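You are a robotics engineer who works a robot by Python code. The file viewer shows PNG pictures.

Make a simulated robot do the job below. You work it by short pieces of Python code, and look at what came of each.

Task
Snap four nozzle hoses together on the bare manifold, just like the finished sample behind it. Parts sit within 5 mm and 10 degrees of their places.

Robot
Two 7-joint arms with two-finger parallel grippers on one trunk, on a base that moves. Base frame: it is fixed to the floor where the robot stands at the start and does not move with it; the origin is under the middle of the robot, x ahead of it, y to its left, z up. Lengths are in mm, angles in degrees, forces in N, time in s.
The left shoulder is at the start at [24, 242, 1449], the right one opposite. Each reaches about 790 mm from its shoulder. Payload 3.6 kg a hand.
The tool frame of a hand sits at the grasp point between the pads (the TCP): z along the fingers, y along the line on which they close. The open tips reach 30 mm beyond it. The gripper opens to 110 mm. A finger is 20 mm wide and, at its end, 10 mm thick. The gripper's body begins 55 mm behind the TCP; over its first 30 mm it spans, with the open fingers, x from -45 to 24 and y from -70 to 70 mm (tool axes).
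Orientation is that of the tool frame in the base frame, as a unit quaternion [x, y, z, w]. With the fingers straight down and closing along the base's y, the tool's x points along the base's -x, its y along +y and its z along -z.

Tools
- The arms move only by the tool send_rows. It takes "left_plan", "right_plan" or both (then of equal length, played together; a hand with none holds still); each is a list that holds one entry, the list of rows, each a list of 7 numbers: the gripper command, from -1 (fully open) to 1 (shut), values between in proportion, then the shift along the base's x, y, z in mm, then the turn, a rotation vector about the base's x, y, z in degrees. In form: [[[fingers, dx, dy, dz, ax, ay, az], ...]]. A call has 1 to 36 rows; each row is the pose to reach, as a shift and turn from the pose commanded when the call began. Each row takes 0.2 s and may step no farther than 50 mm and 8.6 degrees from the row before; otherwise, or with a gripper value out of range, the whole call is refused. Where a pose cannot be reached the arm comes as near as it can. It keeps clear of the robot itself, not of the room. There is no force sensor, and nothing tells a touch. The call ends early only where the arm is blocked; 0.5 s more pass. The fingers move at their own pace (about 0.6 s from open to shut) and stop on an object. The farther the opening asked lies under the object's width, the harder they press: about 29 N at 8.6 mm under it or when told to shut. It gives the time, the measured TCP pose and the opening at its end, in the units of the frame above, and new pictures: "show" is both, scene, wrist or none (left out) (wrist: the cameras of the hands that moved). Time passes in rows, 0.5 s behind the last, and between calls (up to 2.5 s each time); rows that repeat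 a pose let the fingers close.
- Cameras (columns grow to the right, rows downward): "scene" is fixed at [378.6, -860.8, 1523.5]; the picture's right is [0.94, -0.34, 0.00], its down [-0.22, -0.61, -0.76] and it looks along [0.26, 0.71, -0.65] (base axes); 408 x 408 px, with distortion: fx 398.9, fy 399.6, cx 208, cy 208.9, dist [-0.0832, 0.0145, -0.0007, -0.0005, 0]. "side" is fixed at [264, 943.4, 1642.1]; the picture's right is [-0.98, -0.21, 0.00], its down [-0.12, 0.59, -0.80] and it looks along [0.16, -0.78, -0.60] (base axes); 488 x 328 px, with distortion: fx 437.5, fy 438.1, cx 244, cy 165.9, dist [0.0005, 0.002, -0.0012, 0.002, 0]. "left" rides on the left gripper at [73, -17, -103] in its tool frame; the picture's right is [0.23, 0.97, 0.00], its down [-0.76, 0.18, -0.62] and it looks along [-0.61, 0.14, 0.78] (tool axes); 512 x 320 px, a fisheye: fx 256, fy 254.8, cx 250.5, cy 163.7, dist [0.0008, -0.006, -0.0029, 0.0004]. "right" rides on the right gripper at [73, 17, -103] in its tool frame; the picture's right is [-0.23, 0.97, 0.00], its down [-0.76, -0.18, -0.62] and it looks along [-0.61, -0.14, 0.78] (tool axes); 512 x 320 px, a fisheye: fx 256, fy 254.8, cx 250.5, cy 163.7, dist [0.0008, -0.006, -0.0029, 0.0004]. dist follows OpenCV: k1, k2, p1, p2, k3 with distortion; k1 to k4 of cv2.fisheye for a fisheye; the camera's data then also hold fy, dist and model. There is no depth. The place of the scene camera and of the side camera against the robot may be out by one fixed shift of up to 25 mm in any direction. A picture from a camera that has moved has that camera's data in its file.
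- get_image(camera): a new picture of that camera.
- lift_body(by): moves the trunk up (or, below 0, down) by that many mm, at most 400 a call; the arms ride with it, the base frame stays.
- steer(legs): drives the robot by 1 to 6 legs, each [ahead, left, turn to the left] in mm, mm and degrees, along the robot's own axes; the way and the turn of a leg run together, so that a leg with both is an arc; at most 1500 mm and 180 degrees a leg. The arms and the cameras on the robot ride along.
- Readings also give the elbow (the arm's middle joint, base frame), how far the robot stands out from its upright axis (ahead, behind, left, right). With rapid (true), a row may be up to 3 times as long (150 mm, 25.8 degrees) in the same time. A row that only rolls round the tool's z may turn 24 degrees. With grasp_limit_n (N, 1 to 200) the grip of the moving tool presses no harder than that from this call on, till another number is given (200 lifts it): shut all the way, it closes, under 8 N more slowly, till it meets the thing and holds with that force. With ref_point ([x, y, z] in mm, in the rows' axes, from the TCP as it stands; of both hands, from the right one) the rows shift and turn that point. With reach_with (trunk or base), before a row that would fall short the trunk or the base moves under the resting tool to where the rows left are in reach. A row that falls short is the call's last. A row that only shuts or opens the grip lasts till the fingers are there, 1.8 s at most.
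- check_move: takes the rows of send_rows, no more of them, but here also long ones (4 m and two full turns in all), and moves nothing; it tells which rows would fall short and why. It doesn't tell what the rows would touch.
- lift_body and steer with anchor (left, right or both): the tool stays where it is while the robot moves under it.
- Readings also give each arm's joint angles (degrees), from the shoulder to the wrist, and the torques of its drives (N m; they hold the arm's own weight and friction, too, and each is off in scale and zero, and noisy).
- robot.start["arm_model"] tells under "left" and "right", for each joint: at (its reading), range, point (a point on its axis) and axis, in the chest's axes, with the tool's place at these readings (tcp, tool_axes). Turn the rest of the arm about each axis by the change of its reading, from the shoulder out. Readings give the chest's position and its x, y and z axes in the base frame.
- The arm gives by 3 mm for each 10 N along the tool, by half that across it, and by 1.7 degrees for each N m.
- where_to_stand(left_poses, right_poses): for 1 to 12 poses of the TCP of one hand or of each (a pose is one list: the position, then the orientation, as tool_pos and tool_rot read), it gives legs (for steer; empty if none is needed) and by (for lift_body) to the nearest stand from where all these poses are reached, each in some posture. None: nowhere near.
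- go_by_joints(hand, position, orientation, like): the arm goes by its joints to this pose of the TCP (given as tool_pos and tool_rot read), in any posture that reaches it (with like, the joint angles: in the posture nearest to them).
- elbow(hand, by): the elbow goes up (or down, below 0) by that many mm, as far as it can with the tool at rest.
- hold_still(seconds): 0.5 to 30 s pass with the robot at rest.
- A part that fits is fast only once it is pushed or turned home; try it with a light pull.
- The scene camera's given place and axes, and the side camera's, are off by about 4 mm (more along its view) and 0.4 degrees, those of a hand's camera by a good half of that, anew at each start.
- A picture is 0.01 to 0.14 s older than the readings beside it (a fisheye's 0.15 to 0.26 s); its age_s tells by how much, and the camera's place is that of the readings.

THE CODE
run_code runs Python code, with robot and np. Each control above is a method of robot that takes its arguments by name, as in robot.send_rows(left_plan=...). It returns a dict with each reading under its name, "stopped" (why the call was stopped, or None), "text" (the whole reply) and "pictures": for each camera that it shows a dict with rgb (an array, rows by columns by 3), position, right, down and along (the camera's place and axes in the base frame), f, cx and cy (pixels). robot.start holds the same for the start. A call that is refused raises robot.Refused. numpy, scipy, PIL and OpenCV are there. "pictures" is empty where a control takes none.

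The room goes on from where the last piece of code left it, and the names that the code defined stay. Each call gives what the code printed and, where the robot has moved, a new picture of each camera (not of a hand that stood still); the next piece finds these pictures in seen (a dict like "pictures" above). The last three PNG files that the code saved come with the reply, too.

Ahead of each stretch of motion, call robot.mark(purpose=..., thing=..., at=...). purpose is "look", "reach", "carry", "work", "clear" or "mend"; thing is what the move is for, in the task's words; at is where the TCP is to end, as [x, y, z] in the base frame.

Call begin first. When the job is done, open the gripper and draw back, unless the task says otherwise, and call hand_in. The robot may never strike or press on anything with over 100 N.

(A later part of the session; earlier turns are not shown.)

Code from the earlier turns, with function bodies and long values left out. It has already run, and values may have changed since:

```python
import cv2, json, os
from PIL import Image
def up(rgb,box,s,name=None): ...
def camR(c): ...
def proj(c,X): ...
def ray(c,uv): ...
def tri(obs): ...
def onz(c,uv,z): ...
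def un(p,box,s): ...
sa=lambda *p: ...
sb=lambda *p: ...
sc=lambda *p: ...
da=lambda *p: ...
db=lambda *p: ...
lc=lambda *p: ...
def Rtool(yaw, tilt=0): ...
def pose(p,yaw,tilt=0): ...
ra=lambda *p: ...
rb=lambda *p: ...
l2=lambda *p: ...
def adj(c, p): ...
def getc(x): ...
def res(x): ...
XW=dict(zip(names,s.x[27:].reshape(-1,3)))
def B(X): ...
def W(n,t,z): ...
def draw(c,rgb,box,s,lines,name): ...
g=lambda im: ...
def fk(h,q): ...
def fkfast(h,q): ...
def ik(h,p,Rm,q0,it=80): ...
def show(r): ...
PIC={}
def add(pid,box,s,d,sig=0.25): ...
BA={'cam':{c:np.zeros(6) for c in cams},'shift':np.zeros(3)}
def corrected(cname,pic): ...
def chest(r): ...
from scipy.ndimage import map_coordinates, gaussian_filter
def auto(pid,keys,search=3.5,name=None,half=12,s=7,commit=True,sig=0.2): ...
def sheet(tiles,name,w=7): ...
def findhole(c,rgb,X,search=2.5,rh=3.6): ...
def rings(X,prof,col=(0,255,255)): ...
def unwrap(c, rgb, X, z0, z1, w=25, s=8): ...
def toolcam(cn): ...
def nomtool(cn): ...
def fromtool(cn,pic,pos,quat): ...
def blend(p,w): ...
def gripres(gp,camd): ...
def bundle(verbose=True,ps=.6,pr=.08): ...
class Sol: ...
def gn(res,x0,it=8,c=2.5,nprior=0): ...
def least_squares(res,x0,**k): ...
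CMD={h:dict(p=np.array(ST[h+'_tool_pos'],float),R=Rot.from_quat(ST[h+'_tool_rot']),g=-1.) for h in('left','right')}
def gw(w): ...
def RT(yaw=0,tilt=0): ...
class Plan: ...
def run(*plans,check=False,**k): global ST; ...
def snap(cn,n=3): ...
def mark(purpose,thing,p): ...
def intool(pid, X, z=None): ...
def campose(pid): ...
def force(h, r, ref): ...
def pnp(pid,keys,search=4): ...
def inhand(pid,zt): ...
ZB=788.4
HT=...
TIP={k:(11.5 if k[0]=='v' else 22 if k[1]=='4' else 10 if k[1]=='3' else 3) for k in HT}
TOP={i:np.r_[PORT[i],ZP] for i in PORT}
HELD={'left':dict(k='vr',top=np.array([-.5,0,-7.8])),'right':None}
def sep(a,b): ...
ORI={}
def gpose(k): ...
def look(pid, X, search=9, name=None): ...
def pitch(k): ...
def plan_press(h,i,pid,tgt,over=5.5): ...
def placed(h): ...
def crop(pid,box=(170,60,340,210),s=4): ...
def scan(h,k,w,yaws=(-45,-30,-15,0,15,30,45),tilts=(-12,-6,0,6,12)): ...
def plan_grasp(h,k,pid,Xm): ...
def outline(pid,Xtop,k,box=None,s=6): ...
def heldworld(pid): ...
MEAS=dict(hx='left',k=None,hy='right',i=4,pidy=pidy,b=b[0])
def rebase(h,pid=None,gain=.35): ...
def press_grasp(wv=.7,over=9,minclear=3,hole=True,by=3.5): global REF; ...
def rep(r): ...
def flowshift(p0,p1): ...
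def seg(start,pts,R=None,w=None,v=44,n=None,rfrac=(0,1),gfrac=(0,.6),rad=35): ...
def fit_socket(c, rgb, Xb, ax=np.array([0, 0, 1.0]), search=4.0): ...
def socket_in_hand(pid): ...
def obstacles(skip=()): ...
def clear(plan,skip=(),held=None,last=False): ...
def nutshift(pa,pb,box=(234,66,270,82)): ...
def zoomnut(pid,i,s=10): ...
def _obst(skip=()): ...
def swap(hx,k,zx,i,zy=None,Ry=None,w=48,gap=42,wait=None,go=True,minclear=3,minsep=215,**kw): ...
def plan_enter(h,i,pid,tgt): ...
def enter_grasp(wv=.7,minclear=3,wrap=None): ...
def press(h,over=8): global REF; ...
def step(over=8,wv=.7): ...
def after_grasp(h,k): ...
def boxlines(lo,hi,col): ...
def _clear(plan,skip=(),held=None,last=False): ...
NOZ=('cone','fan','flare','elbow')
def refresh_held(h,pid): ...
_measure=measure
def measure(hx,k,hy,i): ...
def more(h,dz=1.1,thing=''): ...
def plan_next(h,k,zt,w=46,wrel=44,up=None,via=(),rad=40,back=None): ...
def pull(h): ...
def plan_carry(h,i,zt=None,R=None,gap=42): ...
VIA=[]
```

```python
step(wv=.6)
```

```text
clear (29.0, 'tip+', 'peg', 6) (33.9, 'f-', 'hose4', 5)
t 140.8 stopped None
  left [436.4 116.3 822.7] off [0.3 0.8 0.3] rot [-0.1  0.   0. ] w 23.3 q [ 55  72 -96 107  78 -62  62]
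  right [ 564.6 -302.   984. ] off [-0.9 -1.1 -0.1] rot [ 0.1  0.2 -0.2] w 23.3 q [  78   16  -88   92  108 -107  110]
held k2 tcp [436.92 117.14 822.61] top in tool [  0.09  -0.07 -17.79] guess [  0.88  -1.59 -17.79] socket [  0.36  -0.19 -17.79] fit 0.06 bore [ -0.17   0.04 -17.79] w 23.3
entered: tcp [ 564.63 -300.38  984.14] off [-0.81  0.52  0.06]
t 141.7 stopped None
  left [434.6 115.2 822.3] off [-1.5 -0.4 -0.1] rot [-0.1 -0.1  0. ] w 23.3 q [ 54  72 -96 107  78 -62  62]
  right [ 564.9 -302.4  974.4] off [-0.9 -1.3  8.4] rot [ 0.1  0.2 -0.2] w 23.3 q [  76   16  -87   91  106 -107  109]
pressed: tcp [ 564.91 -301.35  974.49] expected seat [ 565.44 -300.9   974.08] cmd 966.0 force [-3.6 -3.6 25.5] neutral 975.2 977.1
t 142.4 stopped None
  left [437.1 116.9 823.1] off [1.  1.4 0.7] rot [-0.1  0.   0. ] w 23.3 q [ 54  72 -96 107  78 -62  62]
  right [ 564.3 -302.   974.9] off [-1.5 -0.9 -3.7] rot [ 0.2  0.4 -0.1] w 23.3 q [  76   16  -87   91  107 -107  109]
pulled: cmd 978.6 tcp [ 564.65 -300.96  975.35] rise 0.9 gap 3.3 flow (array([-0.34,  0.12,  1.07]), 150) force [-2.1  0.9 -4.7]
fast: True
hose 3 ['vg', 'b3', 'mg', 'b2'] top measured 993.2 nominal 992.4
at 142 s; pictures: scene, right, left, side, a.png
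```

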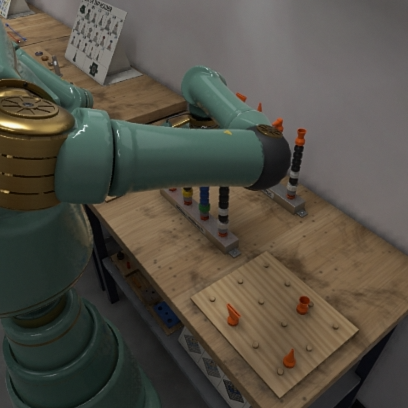

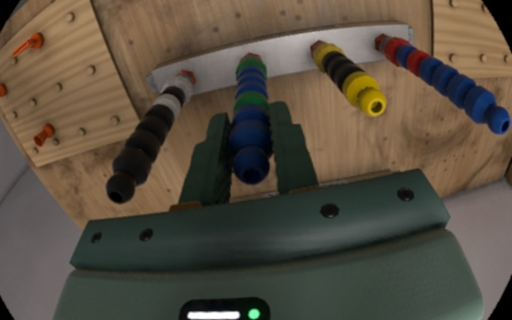

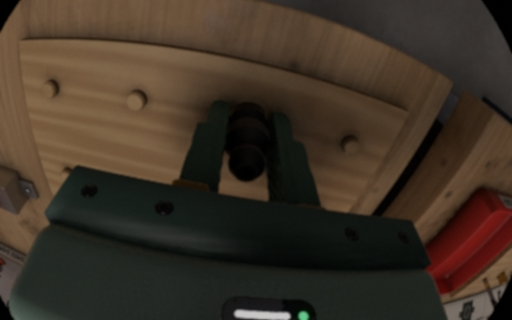

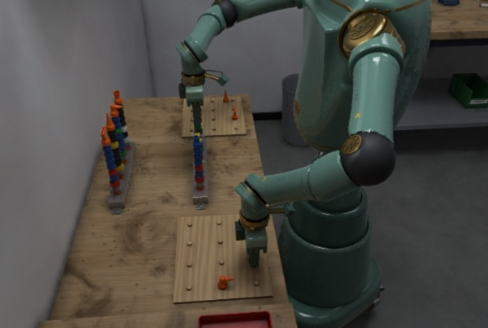

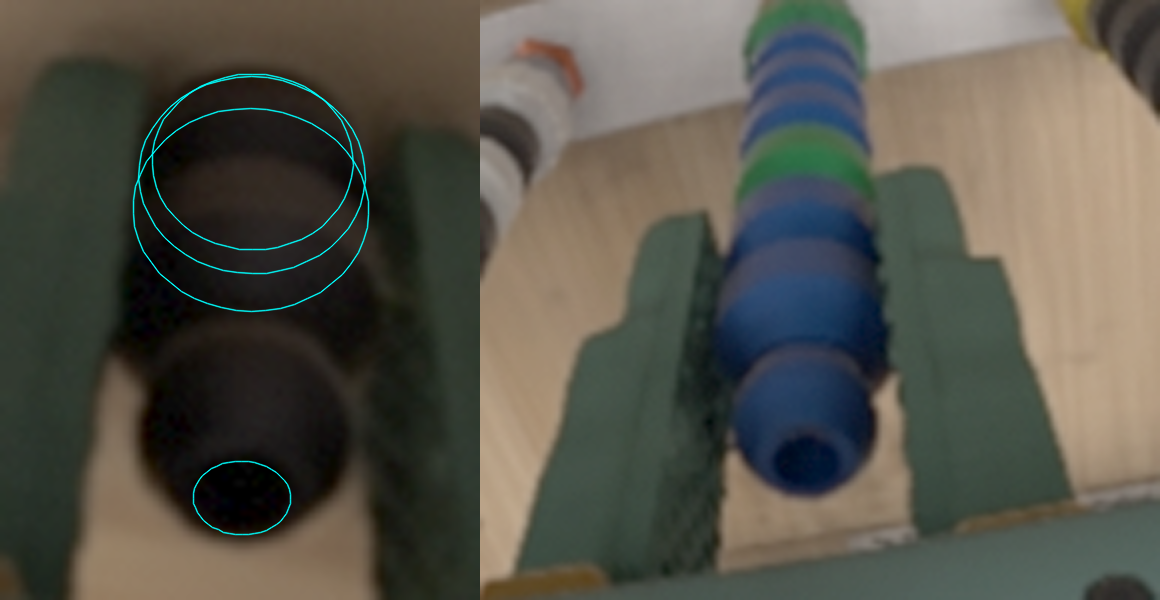

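```python
def find_views(X,minr=0,cn=None,margin=14):
    out=[]
    for pid,(n_,pic) in PIC.items():
        if cn and n_ not in cn: continue
        c=corrected(n_,pic); uv=proj(c,X)[0]; d=np.linalg.norm(X-c['position']); h_,w_=pic['rgb'].shape[:2]
        if (X-c['position'])@c['along']>0 and margin<uv[0]<w_-margin and margin<uv[1]<h_-margin:
            if n_ in('left','right') and 45<uv[0]<470 and uv[1]>150: continue
            if not any(np.linalg.norm(c['position']-o[3])<25 for o in out): out.append((pid,uv,d,c['position']))
    return sorted(out,key=lambda o:o[2])
def viewsheet(X,name,n=8,mm=36,size=300):
    ims=[]; info={}
    for pid,uv,d,_ in find_views(X)[:n]:
        pic=PIC[pid][1]; half=int(np.ceil(mm*pic['f']/d)); x0,y0=int(uv[0])-half,int(uv[1])-half
        P=np.pad(g(pic['rgb']),((200,200),(200,200),(0,0))); s=size/(2*half)
        im=cv2.resize(P[y0+200:y0+200+2*half,x0+200:x0+200+2*half],(size,size),interpolation=cv2.INTER_CUBIC)
        cv2.putText(im,pid,(2,14),0,.5,(0,255,255)); info[pid]=(x0,y0,s,len(ims)%4*size,len(ims)//4*size); ims.append(im)
    sheet(ims,name,4); return info
I_fan=viewsheet(W(433.5,-573,815),'a.png'); I_elb=viewsheet(W(512,185,812),'b.png'); I_sf=viewsheet(W(802,-152,1010),'c.png')
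```

```text
at 142 s; pictures: a.png, b.png, c.png
```

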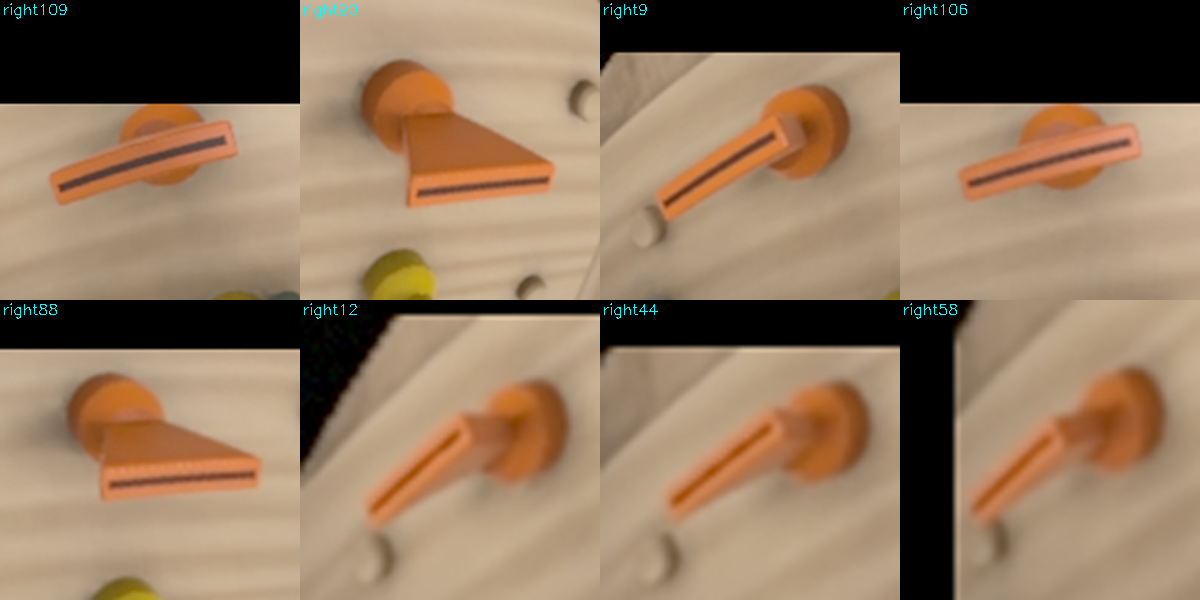

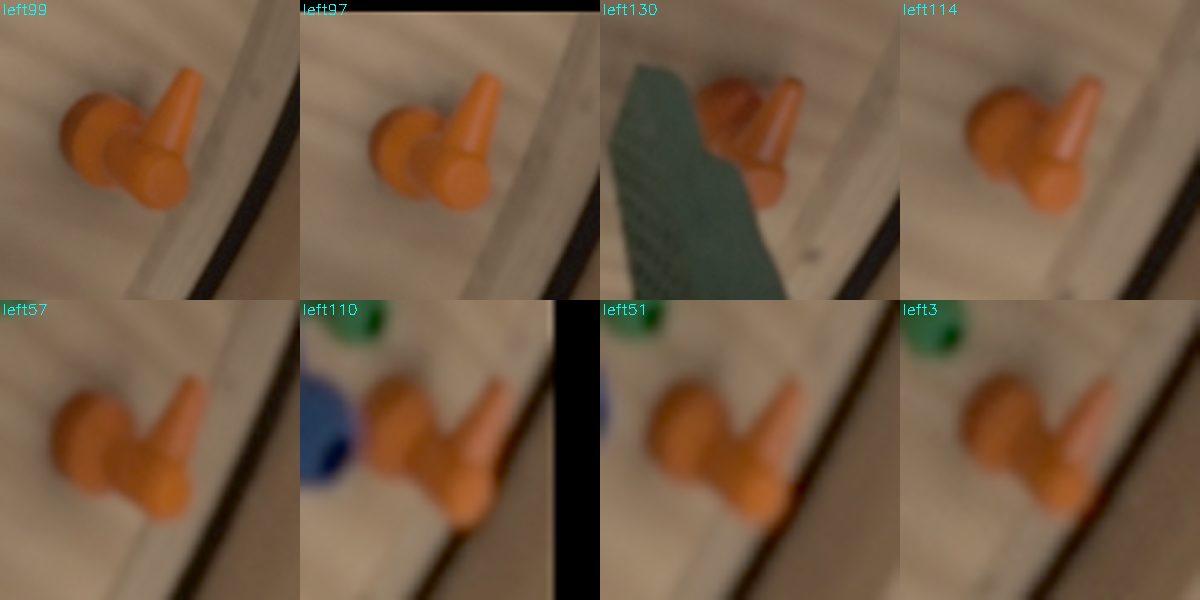

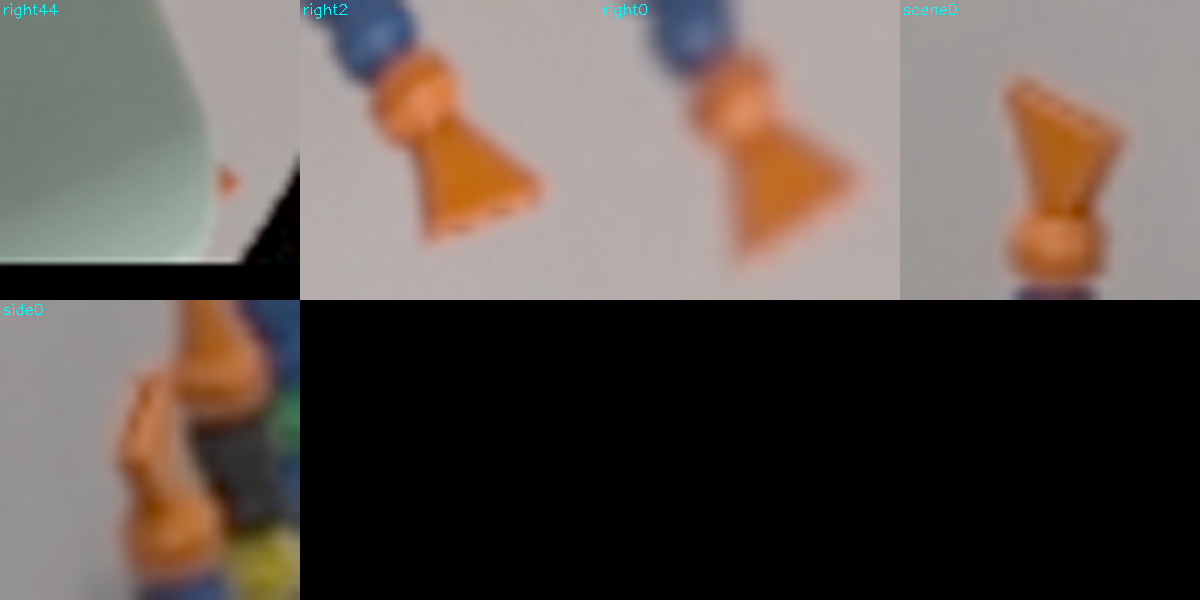

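```python
def tr(info,d):
    obs=[]
    for pid,(x,y) in d.items():
        x0,y0,s,ox,oy=info[pid]; obs.append((corrected(*PIC[pid]),un((x-ox,y-oy),(x0,y0),s)))
    X,r=tri(obs); return B(X),np.abs(r).max()
def direc(a,b): d=b[0]-a[0]; print('  ',a,b,'dir',np.degrees(np.arctan2(d[1],d[0])).round(1),'mid',(a[0]+b[0])/2,'len',np.linalg.norm(d).round(1))
print('fan on board')
direc(tr(I_fan,dict(right109=(58,188),right90=(417,193),right9=(665,206),right106=(968,184),right88=(109,485),right12=(371,513),right44=(673,505))),tr(I_fan,dict(right109=(226,140),right90=(548,180),right9=(775,133),right106=(1132,142),right88=(256,475),right12=(461,432),right44=(772,425))))
print('elbow on board')
direc(tr(I_elb,dict(left99=(164,184),left97=(464,186),left114=(1056,190),left57=(168,494),left51=(766,500))),tr(I_elb,dict(left99=(191,70),left97=(490,74),left130=(793,79),left114=(1093,78),left57=(197,377),left51=(796,380))))
print('fan on sample')
a=dict(right2=(431,237),right0=(742,262),scene0=(1123,134),side0=(152,375)); b=dict(right2=(539,185),right0=(858,177),scene0=(1010,82),side0=(130,462))
direc(tr(I_sf,a),tr(I_sf,b))
for pid in('side0','scene0'):
    x0,y0,s,ox,oy=I_sf[pid]; c=corrected(*PIC[pid]); A,Bq=[B(onz(c,un((p[pid][0]-ox,p[pid][1]-oy),(x0,y0),s),1025)) for p in(a,b)]; d=Bq-A; print(pid,np.degrees(np.arctan2(d[1],d[0])),np.linalg.norm(d))
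I_se=viewsheet(W(795,-302,1005),'c.png')
```

```text
fan on board
   (array([ 433.69, -590.32,  829.28]), np.float64(2.7)) (array([ 433.8 , -554.29,  829.65]), np.float64(2.0)) dir 89.8 mid [ 433.75 -572.3   829.47] len 36.0
elbow on board
   (array([517.75, 186.35, 818.85]), np.float64(1.9)) (array([491.17, 186.61, 811.37]), np.float64(1.8)) dir 179.4 mid [504.46 186.48 815.11] len 27.6
fan on sample
   (array([ 804.66, -169.55, 1024.77]), np.float64(0.5)) (array([ 803.43, -132.29, 1023.36]), np.float64(0.3)) dir 91.9 mid [ 804.05 -150.92 1024.06] len 37.3
side0 91.84546547164045 39.3086590411683
scene0 94.66383471991978 37.5510423544124
at 142 s; pictures: c.png
```

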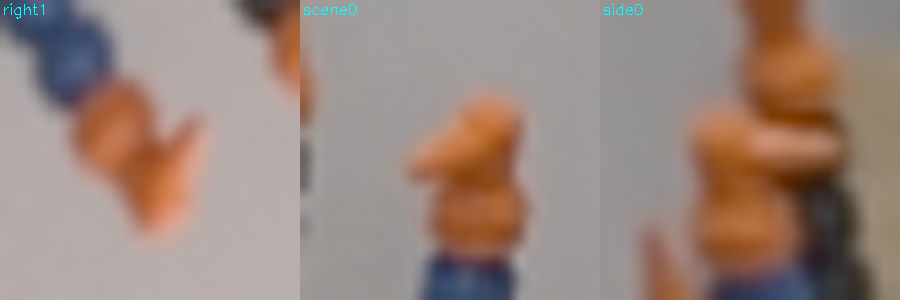

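```python
direc(tr(I_se,dict(scene0=(490,120),side0=(722,135),right1=(155,208))),tr(I_se,dict(scene0=(411,167),side0=(843,155),right1=(198,122))))
XW['fan']=W(433.7,-572.5,829.5); HT['fan']=41; HT['elbow']=33; XW['elbow']=W(516.8,186,821.4); ORI['fan']=(90,0)
def measure(hx,k,hy,i):
    global MEAS
    if k not in NOZ: _measure(hx,k,hy,i)
    else:
        pidx=snap(hx); pidy=snap(hy); c=corrected(*PIC[pidx]); X0=W(*B(XW[k])[:2],ZB)
        X,e=fit_socket(c,PIC[pidx][1]['rgb'],X0); X,e=fit_socket(c,PIC[pidx][1]['rgb'],X,search=2.5); d=(c['position']-X)*[1,1,0]; X=X-.8*d/np.linalg.norm(d)
        b=look(pidy,W(*TOP[i])); print(k,B(X),'fit',round(e,2),'tcp',campose(pidx),'model',B(X0)); print('hose',i,b[:3],'tcp',campose(pidy),'model',TOP[i])
        Image.fromarray(np.hstack([outline(pidx,X+[0,0,HT[k]],k),b[3]])).save('a.png'); MEAS=dict(hx=hx,k=k,hy=hy,i=i,pidx=pidx,pidy=pidy,a=B(X),b=b[0])
    refresh_held(hy,MEAS['pidy'])
VIA=[(490,-170)]
swap('right','fan',930,2,None,w=46,gap=45,back=80,rad=35,minsep=225)
VIA=[]
```

```text
(array([ 803.43, -302.2 , 1013.22]), np.float64(0.2)) (array([ 777.53, -300.9 , 1008.74]), np.float64(0.4)) dir 177.1 mid [ 790.48 -301.55 1010.98] len 26.3
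clear (8.0, 'f-', 'hose3', 4) (29.7, 'tip+', 'hose1', 15) sep 241 rows 28 18
t 148.4 stopped None
  left [ 562.7 -227.5 1032.4] off [-1.8 -1.   0.8] rot [0.  0.  0.1] w 23.3 q [  88   20  -92   97  116 -105  111]
  right [ 433.8 -573.5  871.5] off [ 0.1 -1.   0.1] rot [-0.1 -0.1 -0.2] w 45.5 q [ 50  67 -84 121  80 -83  -6]
fan [ 433.69 -574.05  788.4 ] fit 0.07 tcp [ 434.11 -573.6   871.2 ] model [ 433.7 -572.5  788.4]
hose 2 (array([ 565.24, -226.48,  952.4 ]), np.float64(0.58), np.False_) tcp [ 562.74 -227.7  1032.3 ] model [ 564.4 -226.6  952.4]
in hand [array([  0.1,  -0.1, -17.8]), array([  0.3,  -0.1, -17.8]), array([  0.1,   0.1, -17.8])] fit 0.02
at 148 s; pictures: scene, right, left, side, a.png
```

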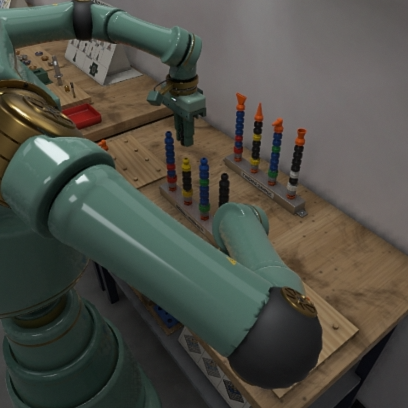

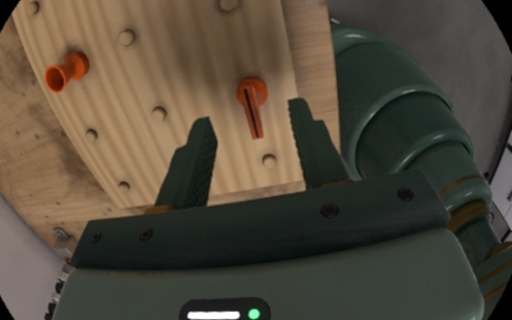

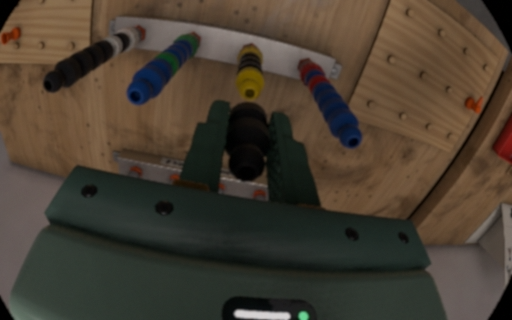

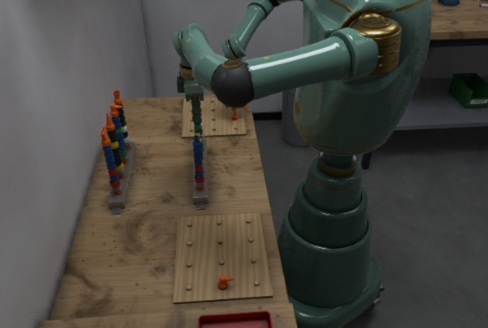

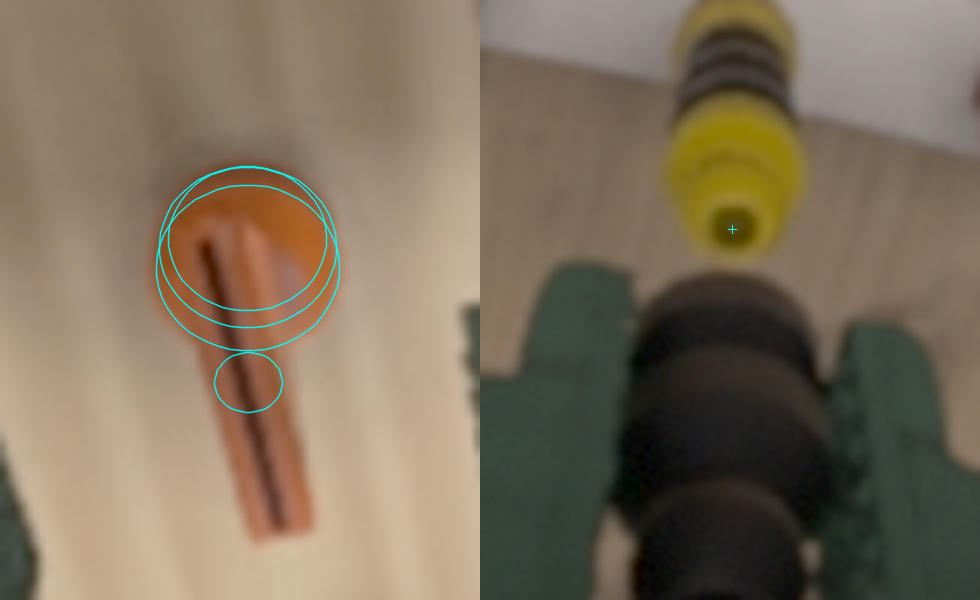

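```python
for k in NOZ: TIP[k]=2.6
MEAS['a']=MEAS['a']+[0,.6,0]
step(wv=.6)
```

```text
clear (39.6, 'tip-', 'peg', 5) (33.4, 'f-', 'hose3', 5)
t 150.7 stopped None
  left [ 565.  -226.3  984.1] off [-0.   0.2 -0.5] rot [0.  0.  0.1] w 23.3 q [  81   19  -91   94  109 -103  108]
  right [ 433.1 -575.   821.5] off [-0.6 -1.5  0.5] rot [-0.   0.  -0.2] w 22.8 q [ 45  63 -86 113  73 -76 -10]
held fan tcp [ 433.81 -574.49  821.07] top in tool [-0.48  0.37 -8.33] guess [-1.04  0.11 -8.33] socket [-0.48  0.37 -8.33] fit 0.11 bore [-7.06  0.03 -8.33] w 22.8
entered: tcp [ 565.59 -226.59  984.4 ] off [ 0.52 -0.09 -0.21]
t 151.6 stopped None
  left [ 564.6 -225.9  975.9] off [-0.2  0.6  9.2] rot [-0.1 -0.1  0.1] w 23.3 q [  79   19  -92   93  107 -102  107]
  right [ 431.9 -574.4  821.1] off [-1.8 -0.9  0.1] rot [-0.1 -0.1 -0.2] w 22.8 q [ 45  63 -86 113  73 -76 -10]
pressed: tcp [ 564.31 -225.87  975.59] expected seat [ 565.08 -226.5   974.61] cmd 966.7 force [-0.7  0.9 17. ] neutral 976.4 974.1
t 152.2 stopped None
  left [ 564.3 -226.4  976.9] off [-0.6  0.1 -1.5] rot [-0.1  0.2  0.1] w 23.3 q [  80   19  -92   94  108 -102  107]
  right [ 434.3 -575.6  820. ] off [ 0.6 -2.2 -1. ] rot [-0.   0.  -0.2] w 22.8 q [ 45  63 -86 113  73 -76 -10]
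pulled: cmd 978.4 tcp [ 564.54 -226.46  976.13] rise 0.5 gap 2.2 flow (array([0.27, 0.65, 0.77]), 137) force [-1.  -0.3 -5.6]
fast: True
hose 2 ['vy', 'k3', 'my', 'k2'] top measured 993.7 nominal 992.4
at 152 s; pictures: scene, right, left, side, a.png
```

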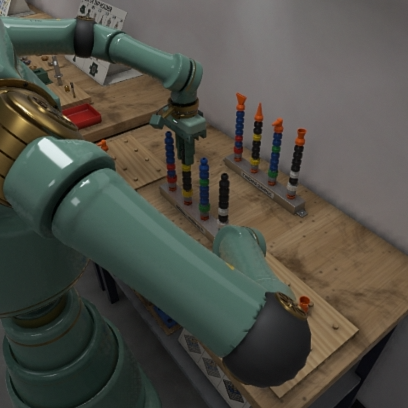

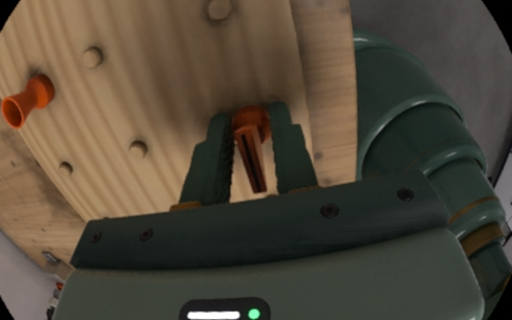

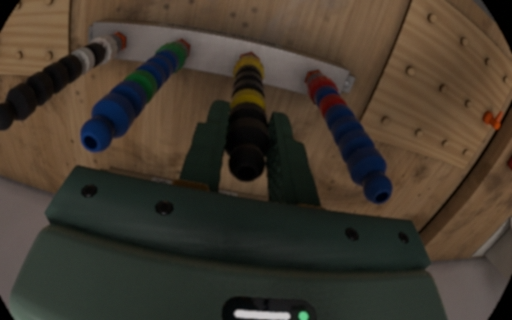

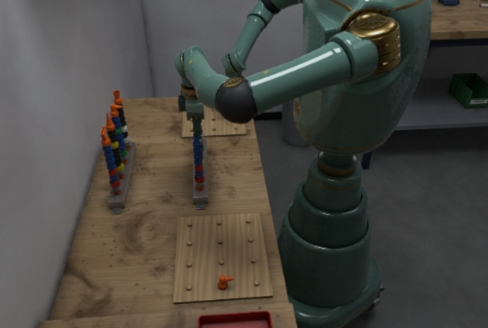

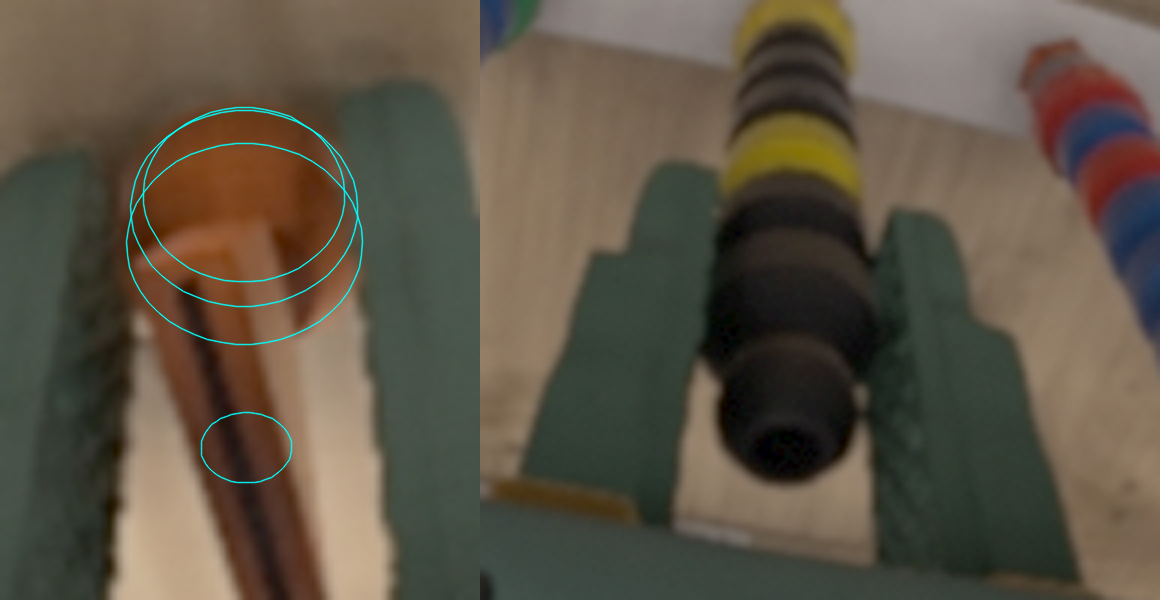

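```python
for i in TOP: TOP[i][2]=993.1
pn=snap('right',4); ct=adj(nomtool('right'),BA['cam']['right'])
im=PIC[pn][1]['rgb'].astype(float)[...,0]; pts=[]
for v in range(132,186,3):
    u0=int(round(241+(v-128)*(258-241)/(190-128))); seg_=gaussian_filter(im[v-1:v+2,u0-4:u0+5].mean(0),.7); j=1+seg_[1:-1].argmin()
    du=.5*(seg_[j-1]-seg_[j+1])/(seg_[j-1]-2*seg_[j]+seg_[j+1]); pts.append(onz(ct,(u0-4+j+du,v),-8.3))
pts=np.array(pts); co=np.polyfit(pts[:,0],pts[:,1],1); print('fan yaw in hand',np.degrees(np.arctan(co[0])).round(1),'y',co[1].round(2),pts[[0,-1]])
VIA=[(480,-400,1055)]
swap('left','elbow',915,1,None,w=46,gap=44,back=75,rad=35,minsep=235)
VIA=[]
```

```text
fan yaw in hand 0.5 y -0.37 [[ 16.92   0.58  -8.3 ]
 [-14.21  -0.39  -8.3 ]]
clear (7.9, 'tip-', 'hose2', 1) (39.8, 'part', 'hose2', 14) sep 318 rows 20 19
t 156.3 stopped None
  left [518.6 185.3 864.7] off [ 1.8 -0.7  1.3] rot [-0.1  0.1 -0.1] w 44.9 q [ 60  70 -88  90  97 -71  42]
  right [ 565.7 -151.9 1070.9] off [0.3 0.3 1.1] rot [-0.   0.  -0.2] w 22.8 q [  87  -11  -83   66  118 -116   26]
elbow [515.61 187.   788.4 ] fit 0.23 tcp [518.79 185.93 864.25] model [516.8 186.  788.4]
hose 1 (array([ 567.26, -150.79,  993.1 ]), np.float64(0.88), np.False_) tcp [ 565.84 -151.87 1070.55] model [ 565.  -151.8  993.1]
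in hand [array([-0.5,  0.4, -8.3]), array([-0.6, -0.1, -8.3])] fit 0.07
at 156 s; pictures: scene, right, left, side, a.png
```

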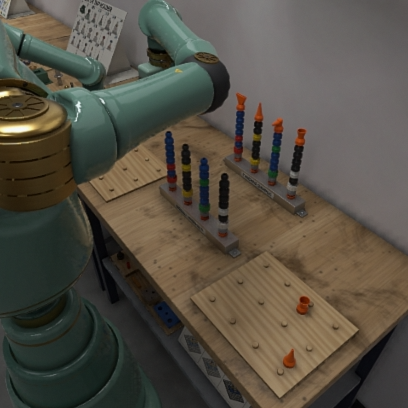

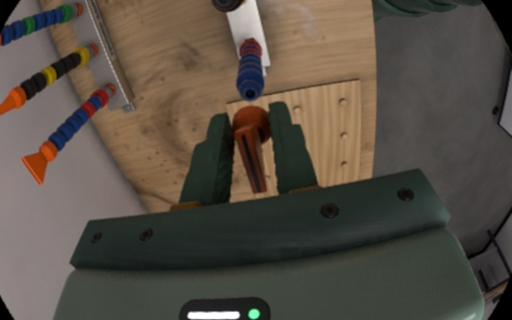

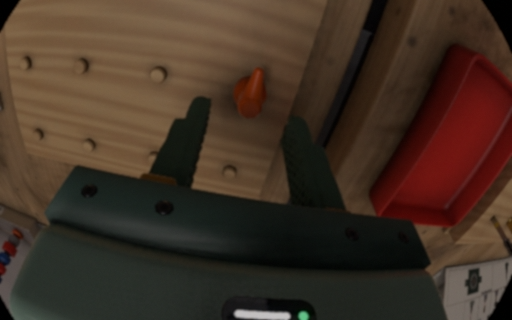

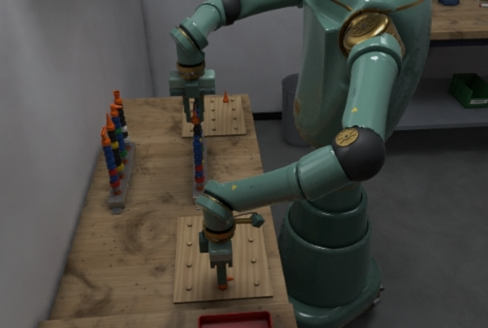

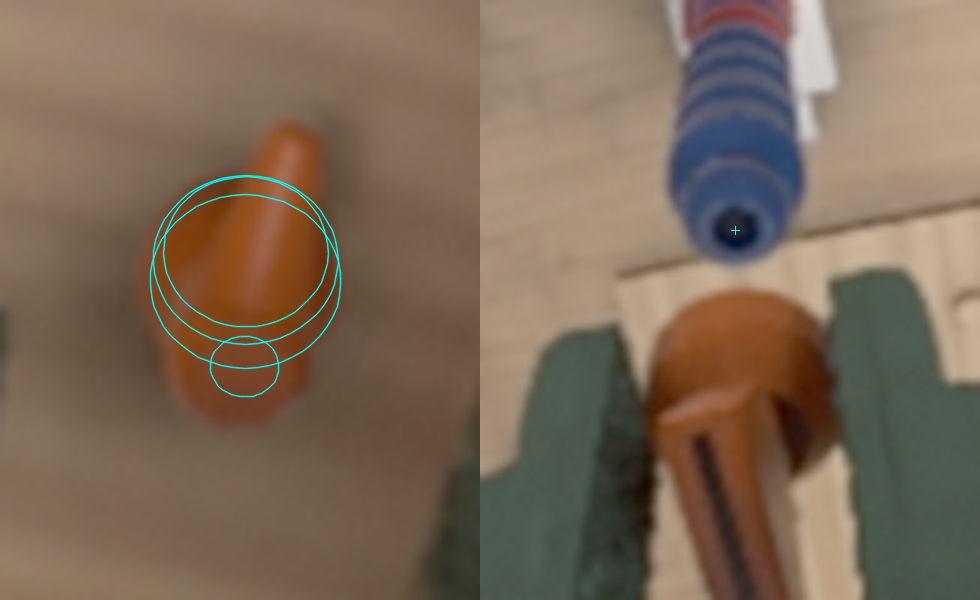

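```python
MEAS['a']=np.array([516.4,186.2,ZB]); HELD['right']['top']=np.array([-.8,-.1,-8.3])
step(wv=.8)
```

```text
clear (31.7, 'tip-', 'peg', 4) (53.8, 'tip+', 'hose2', 5)
t 158.5 stopped None
  left [517.3 187.1 822.9] off [0.9 0.9 1.9] rot [-0.2  0.3 -0.1] w 22.8 q [ 56  66 -88  83  95 -65  38]
  right [ 566.7 -152.3 1024.4] off [ 0.  -0.5  0.6] rot [-0.   0.  -0.2] w 22.8 q [  81  -11  -84   64  111 -112   22]
held elbow tcp [517.59 187.27 821.88] top in tool [ 1.19 -0.    0.48] guess [ 1.19 -1.07  0.48] socket [2.65 1.12 0.48] fit 0.61 bore [-2.64  0.75  0.48] w 22.8
entered: tcp [ 567.25 -152.2  1024.2 ] off [ 0.54 -0.41  0.4 ]
t 159.4 stopped None
  left [515.4 186.6 823. ] off [-1.   0.4  2. ] rot [-0.1  0.1 -0.1] w 22.8 q [ 56  66 -88  83  95 -65  38]
  right [ 564.3 -151.9 1014. ] off [-2.2 -0.3  8.4] rot [ 0.1 -0.3 -0.3] w 22.8 q [  80  -12  -85   63  109 -111   21]
pressed: tcp [ 565.44 -151.03 1013.92] expected seat [ 566.71 -151.79 1013.8 ] cmd 1005.6 force [-0.6 -3.5 18.7] neutral 1014.4 1013.7
t 160.0 stopped None
  left [517.7 186.  822.1] off [ 1.3 -0.2  1.1] rot [-0.2  0.3 -0.1] w 22.8 q [ 56  66 -88  83  95 -65  38]
  right [ 565.2 -151.7 1014.5] off [-1.2 -0.1 -2.4] rot [ 0.1  0.1 -0.3] w 22.8 q [  80  -12  -85   64  110 -111   21]
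pulled: cmd 1016.9 tcp [ 566.27 -151.2  1014.7 ] rise 0.8 gap 2.5 flow (array([0.26, 0.21, 0.35]), 83) force [-0.7 -2.2 -4.4]
fast: True
hose 1 ['vr', 'b1', 'mr', 'b4', 'fan'] top measured 1022.6 nominal 1022.1
at 160 s; pictures: scene, right, left, side, a.png
```

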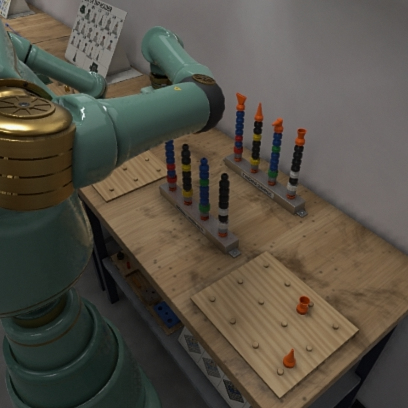

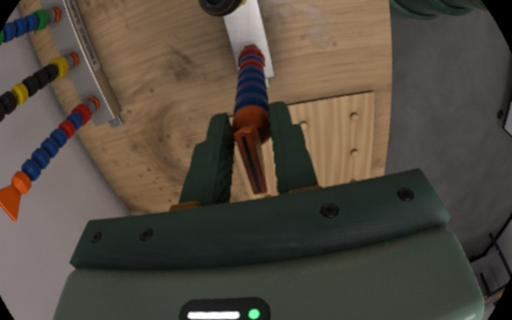

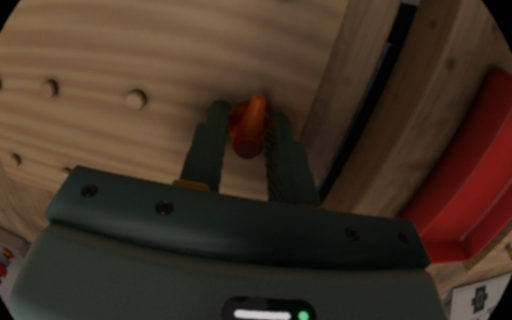

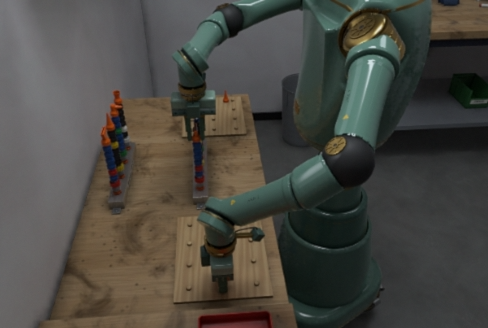

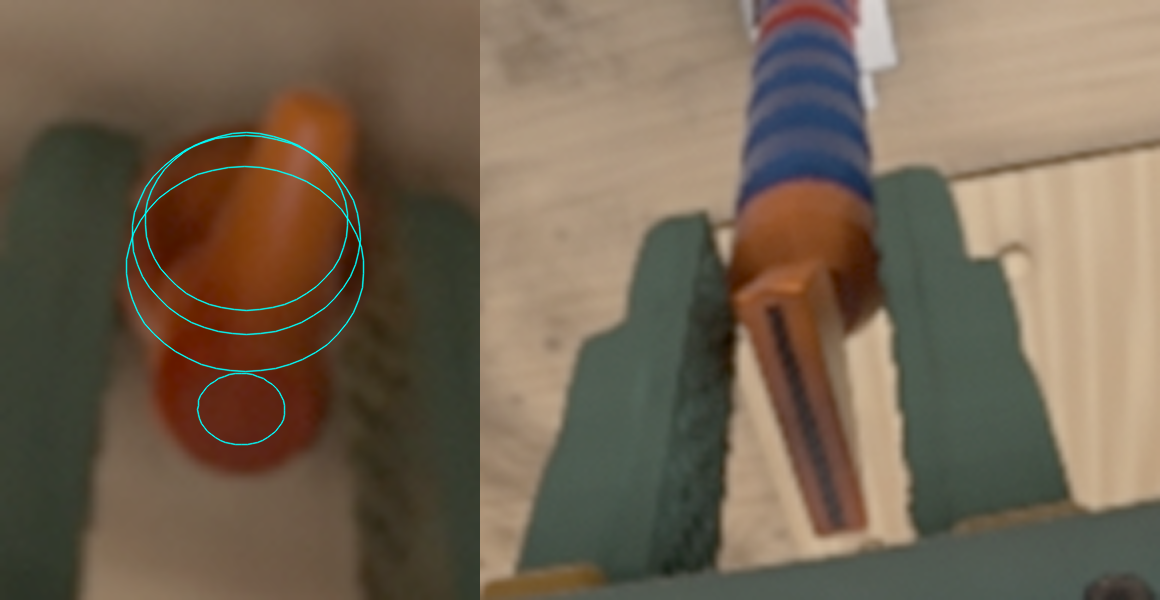

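```python
HELD['left']['top']=np.array([1.3,-.3,.5])
scan('right','cone',42,yaws=(-15,0,15),tilts=(0,))
VIA=[(505,-130,1068)]
swap('right','cone',1078,3,None,w=42,gap=44,rad=40,minsep=240,via=[(500,-420,1050),(462,-690,900)],go=False)
```

```text
cone tilt 0 -15:12.1(tip-,peg) 0:18.0(tip-,peg) 15:19.5(tip+,peg)
clear (6.6, 'tip+', 'hose1', 4) (24.0, 'part', 'hose1', 14) sep 264 rows 32 20
at 160 s; pictures: scene, side
```

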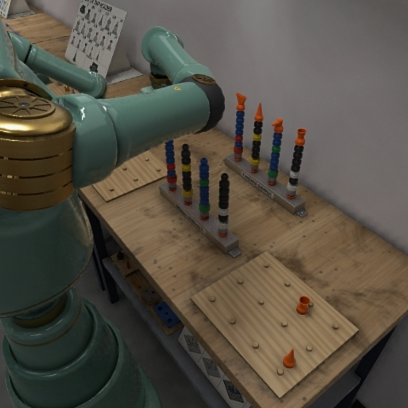

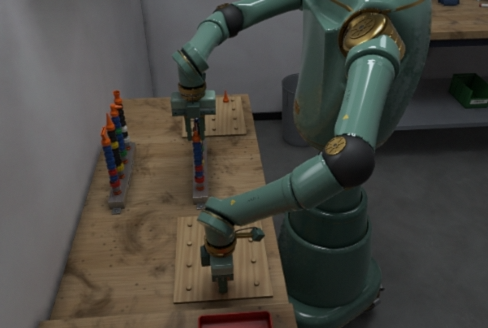

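```python
def plan_next(h,k,zt,w=46,wrel=44,up=None,via=(),rad=40,back=None,rise=None):
    p=Plan(h); c=B(CMD[h]['p']); gp,R=gpose(k); up=HT[k]-TIP[k]+12 if up is None else up
    p.grip(wrel,1)
    pts=[(c[0]-back,c[1],c[2]+12) if back else (c[0],c[1],rise)]+list(via)+[(gp[0],gp[1],max(zt,gp[2]+up+1)),(gp[0],gp[1],gp[2]+up)]
    return p.go(*pts,R=R,w=w,rad=rad,rfrac=(.2,.9),gfrac=(.3,.7))
swap('right','cone',920,3,None,w=42,gap=44,rad=35,minsep=240,rise=1085,via=[(510,-380,1065)])
VIA=[]
```

```text
clear (6.6, 'tip+', 'hose1', 3) (24.0, 'part', 'hose1', 14) sep 283 rows 24 20
t 164.9 stopped None
  left [ 564.7 -301.6 1070. ] off [-0.8 -0.7 -0.6] rot [0.  0.1 0. ] w 22.8 q [  93    7  -92   86  123 -107  114]
  right [ 460.3 -710.   880.9] off [-0.6 -1.5  0.5] rot [ 0.3  0.2 -0.1] w 42.7 q [ 59  79 -90 106  92 -69  51]
cone [ 459.21 -708.86  788.4 ] fit 0.04 tcp [ 460.53 -709.39  881.39] model [ 460.9 -708.5  788.4]
hose 3 (array([ 564.93, -301.8 ,  993.1 ]), np.float64(0.61), np.False_) tcp [ 565.29 -301.24 1069.58] model [ 564.2 -301.2  993.1]
in hand [array([ 1.3, -0.3,  0.5])] fit 0.42
at 165 s; pictures: scene, right, left, side, a.png
```

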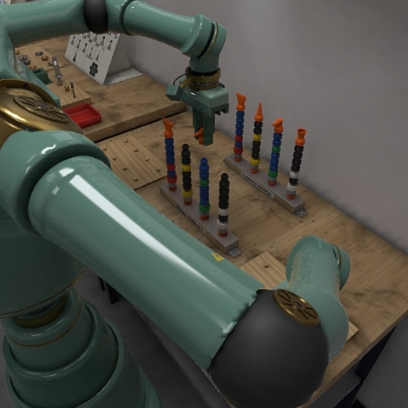

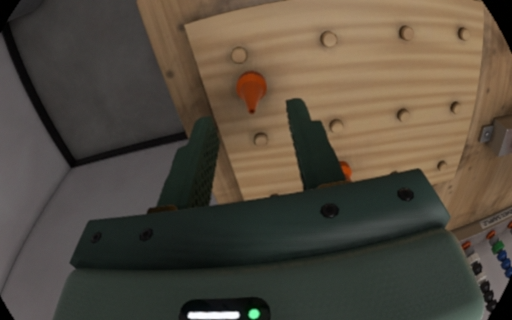

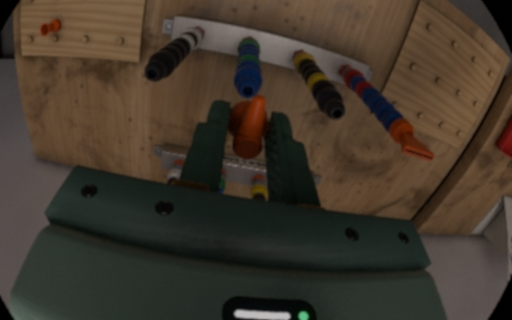

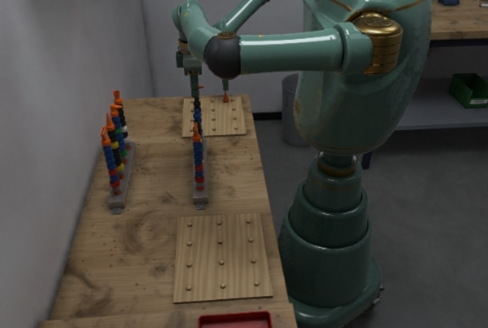

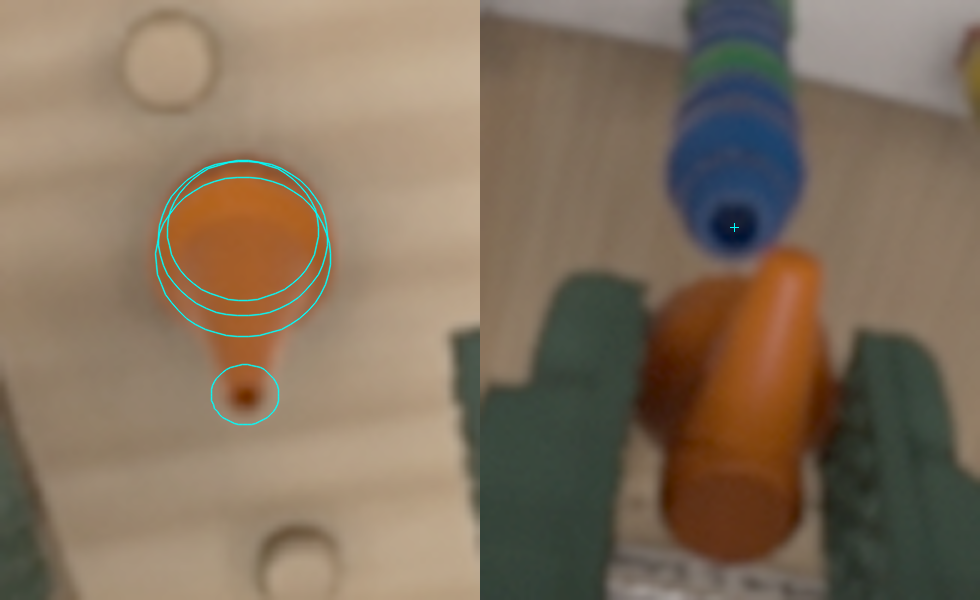

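```python
pid=MEAS['pidy']; ct=adj(nomtool('left'),BA['cam']['left']); t0=HELD['left']['top']; L=[]
th=np.linspace(0,2*np.pi,49)
for z,r_ in((33-3,11.8),(33-10,11.8),(0,6.5)): L.append((np.stack([t0[0]+r_*np.cos(th),t0[1]+r_*np.sin(th),t0[2]+z+0*th],1),(0,255,255)))
for a_,col in((0,(0,255,0)),(10,(255,0,0)),(-10,(255,0,0))): L.append(([t0+[0,0,8],t0+[26*np.cos(np.radians(a_)),26*np.sin(np.radians(a_)),8]],col))
draw(ct,g(PIC[pid][1]['rgb']),(210,80,290,170),10,L,'a.png');
```

```text
at 165 s; pictures: a.png
```

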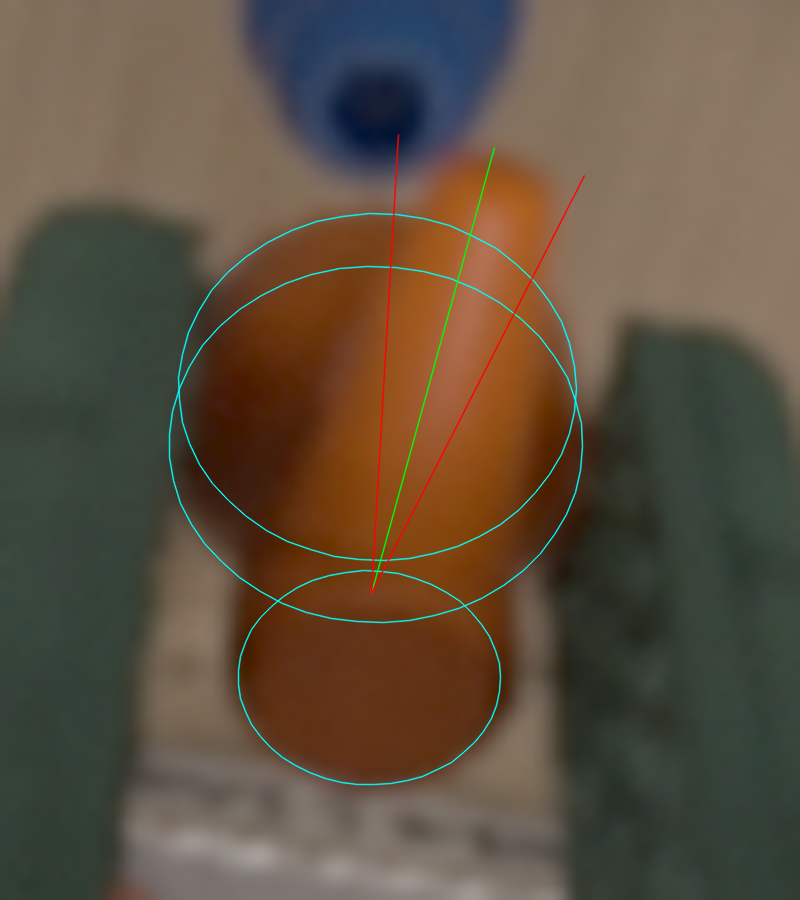

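```python
HELD['left']['top']=np.array([1.4,-.1,.5])
MEAS['a']=MEAS['a']+[.5,0,0]
step(wv=.75)
```

```text
clear (11.7, 'tip-', 'peg', 9) (42.1, 'tip-', 'hose4', 5)
t 167.2 stopped None
  left [ 565.5 -302.4 1025.3] off [-0.7 -0.9  0.7] rot [0.  0.1 0. ] w 22.8 q [  87    6  -92   84  116 -104  112]
  right [ 461.1 -708.8  820. ] off [ 1.4  0.1 -1. ] rot [-0.  -0.2  0. ] w 21.8 q [ 55  73 -94  97  85 -59  48]
held cone tcp [ 460.71 -708.57  820.02] top in tool [  1.68   0.11 -18.38] guess [  1.    -0.29 -18.38] socket [  1.68   0.11 -18.38] fit 0.05 bore [  2.8   -0.39 -18.38] w 21.8
entered: tcp [ 566.13 -302.07 1025.08] off [-0.02 -0.52  0.48]
t 168.1 stopped None
  left [ 565.5 -301.2 1014. ] off [-0.7  0.2  7.7] rot [-0.2 -0.1 -0.1] w 22.8 q [  86    6  -93   84  114 -103  110]
  right [ 459.8 -709.3  820.8] off [ 0.1 -0.5 -0.2] rot [-0.  -0.2  0. ] w 21.8 q [ 55  73 -94  97  85 -59  48]
pressed: tcp [ 566.35 -301.6  1014.52] expected seat [ 566.15 -301.55 1014.6 ] cmd 1006.3 force [ 0.5 -0.7 16.7] neutral 1014.9 1013.6
t 168.9 stopped None
  left [ 566.3 -302.2 1015.4] off [ 0.1 -0.8 -1.9] rot [0.  0.1 0. ] w 22.8 q [  86    6  -93   84  115 -103  111]
  right [ 459.6 -709.9  819.2] off [-0.1 -1.  -1.8] rot [-0.  -0.1  0. ] w 21.8 q [ 55  73 -94  97  85 -59  49]
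pulled: cmd 1017.3 tcp [ 566.66 -301.55 1015.48] rise 1.0 gap 2.1 flow (array([-1.02,  0.35,  0.7 ]), 150) force [-0.2 -1.4 -6.8]
fast: True
hose 3 ['vg', 'b3', 'mg', 'b2', 'elbow'] top measured 1014.5 nominal 1014.1
at 169 s; pictures: scene, right, left, side, a.png
```

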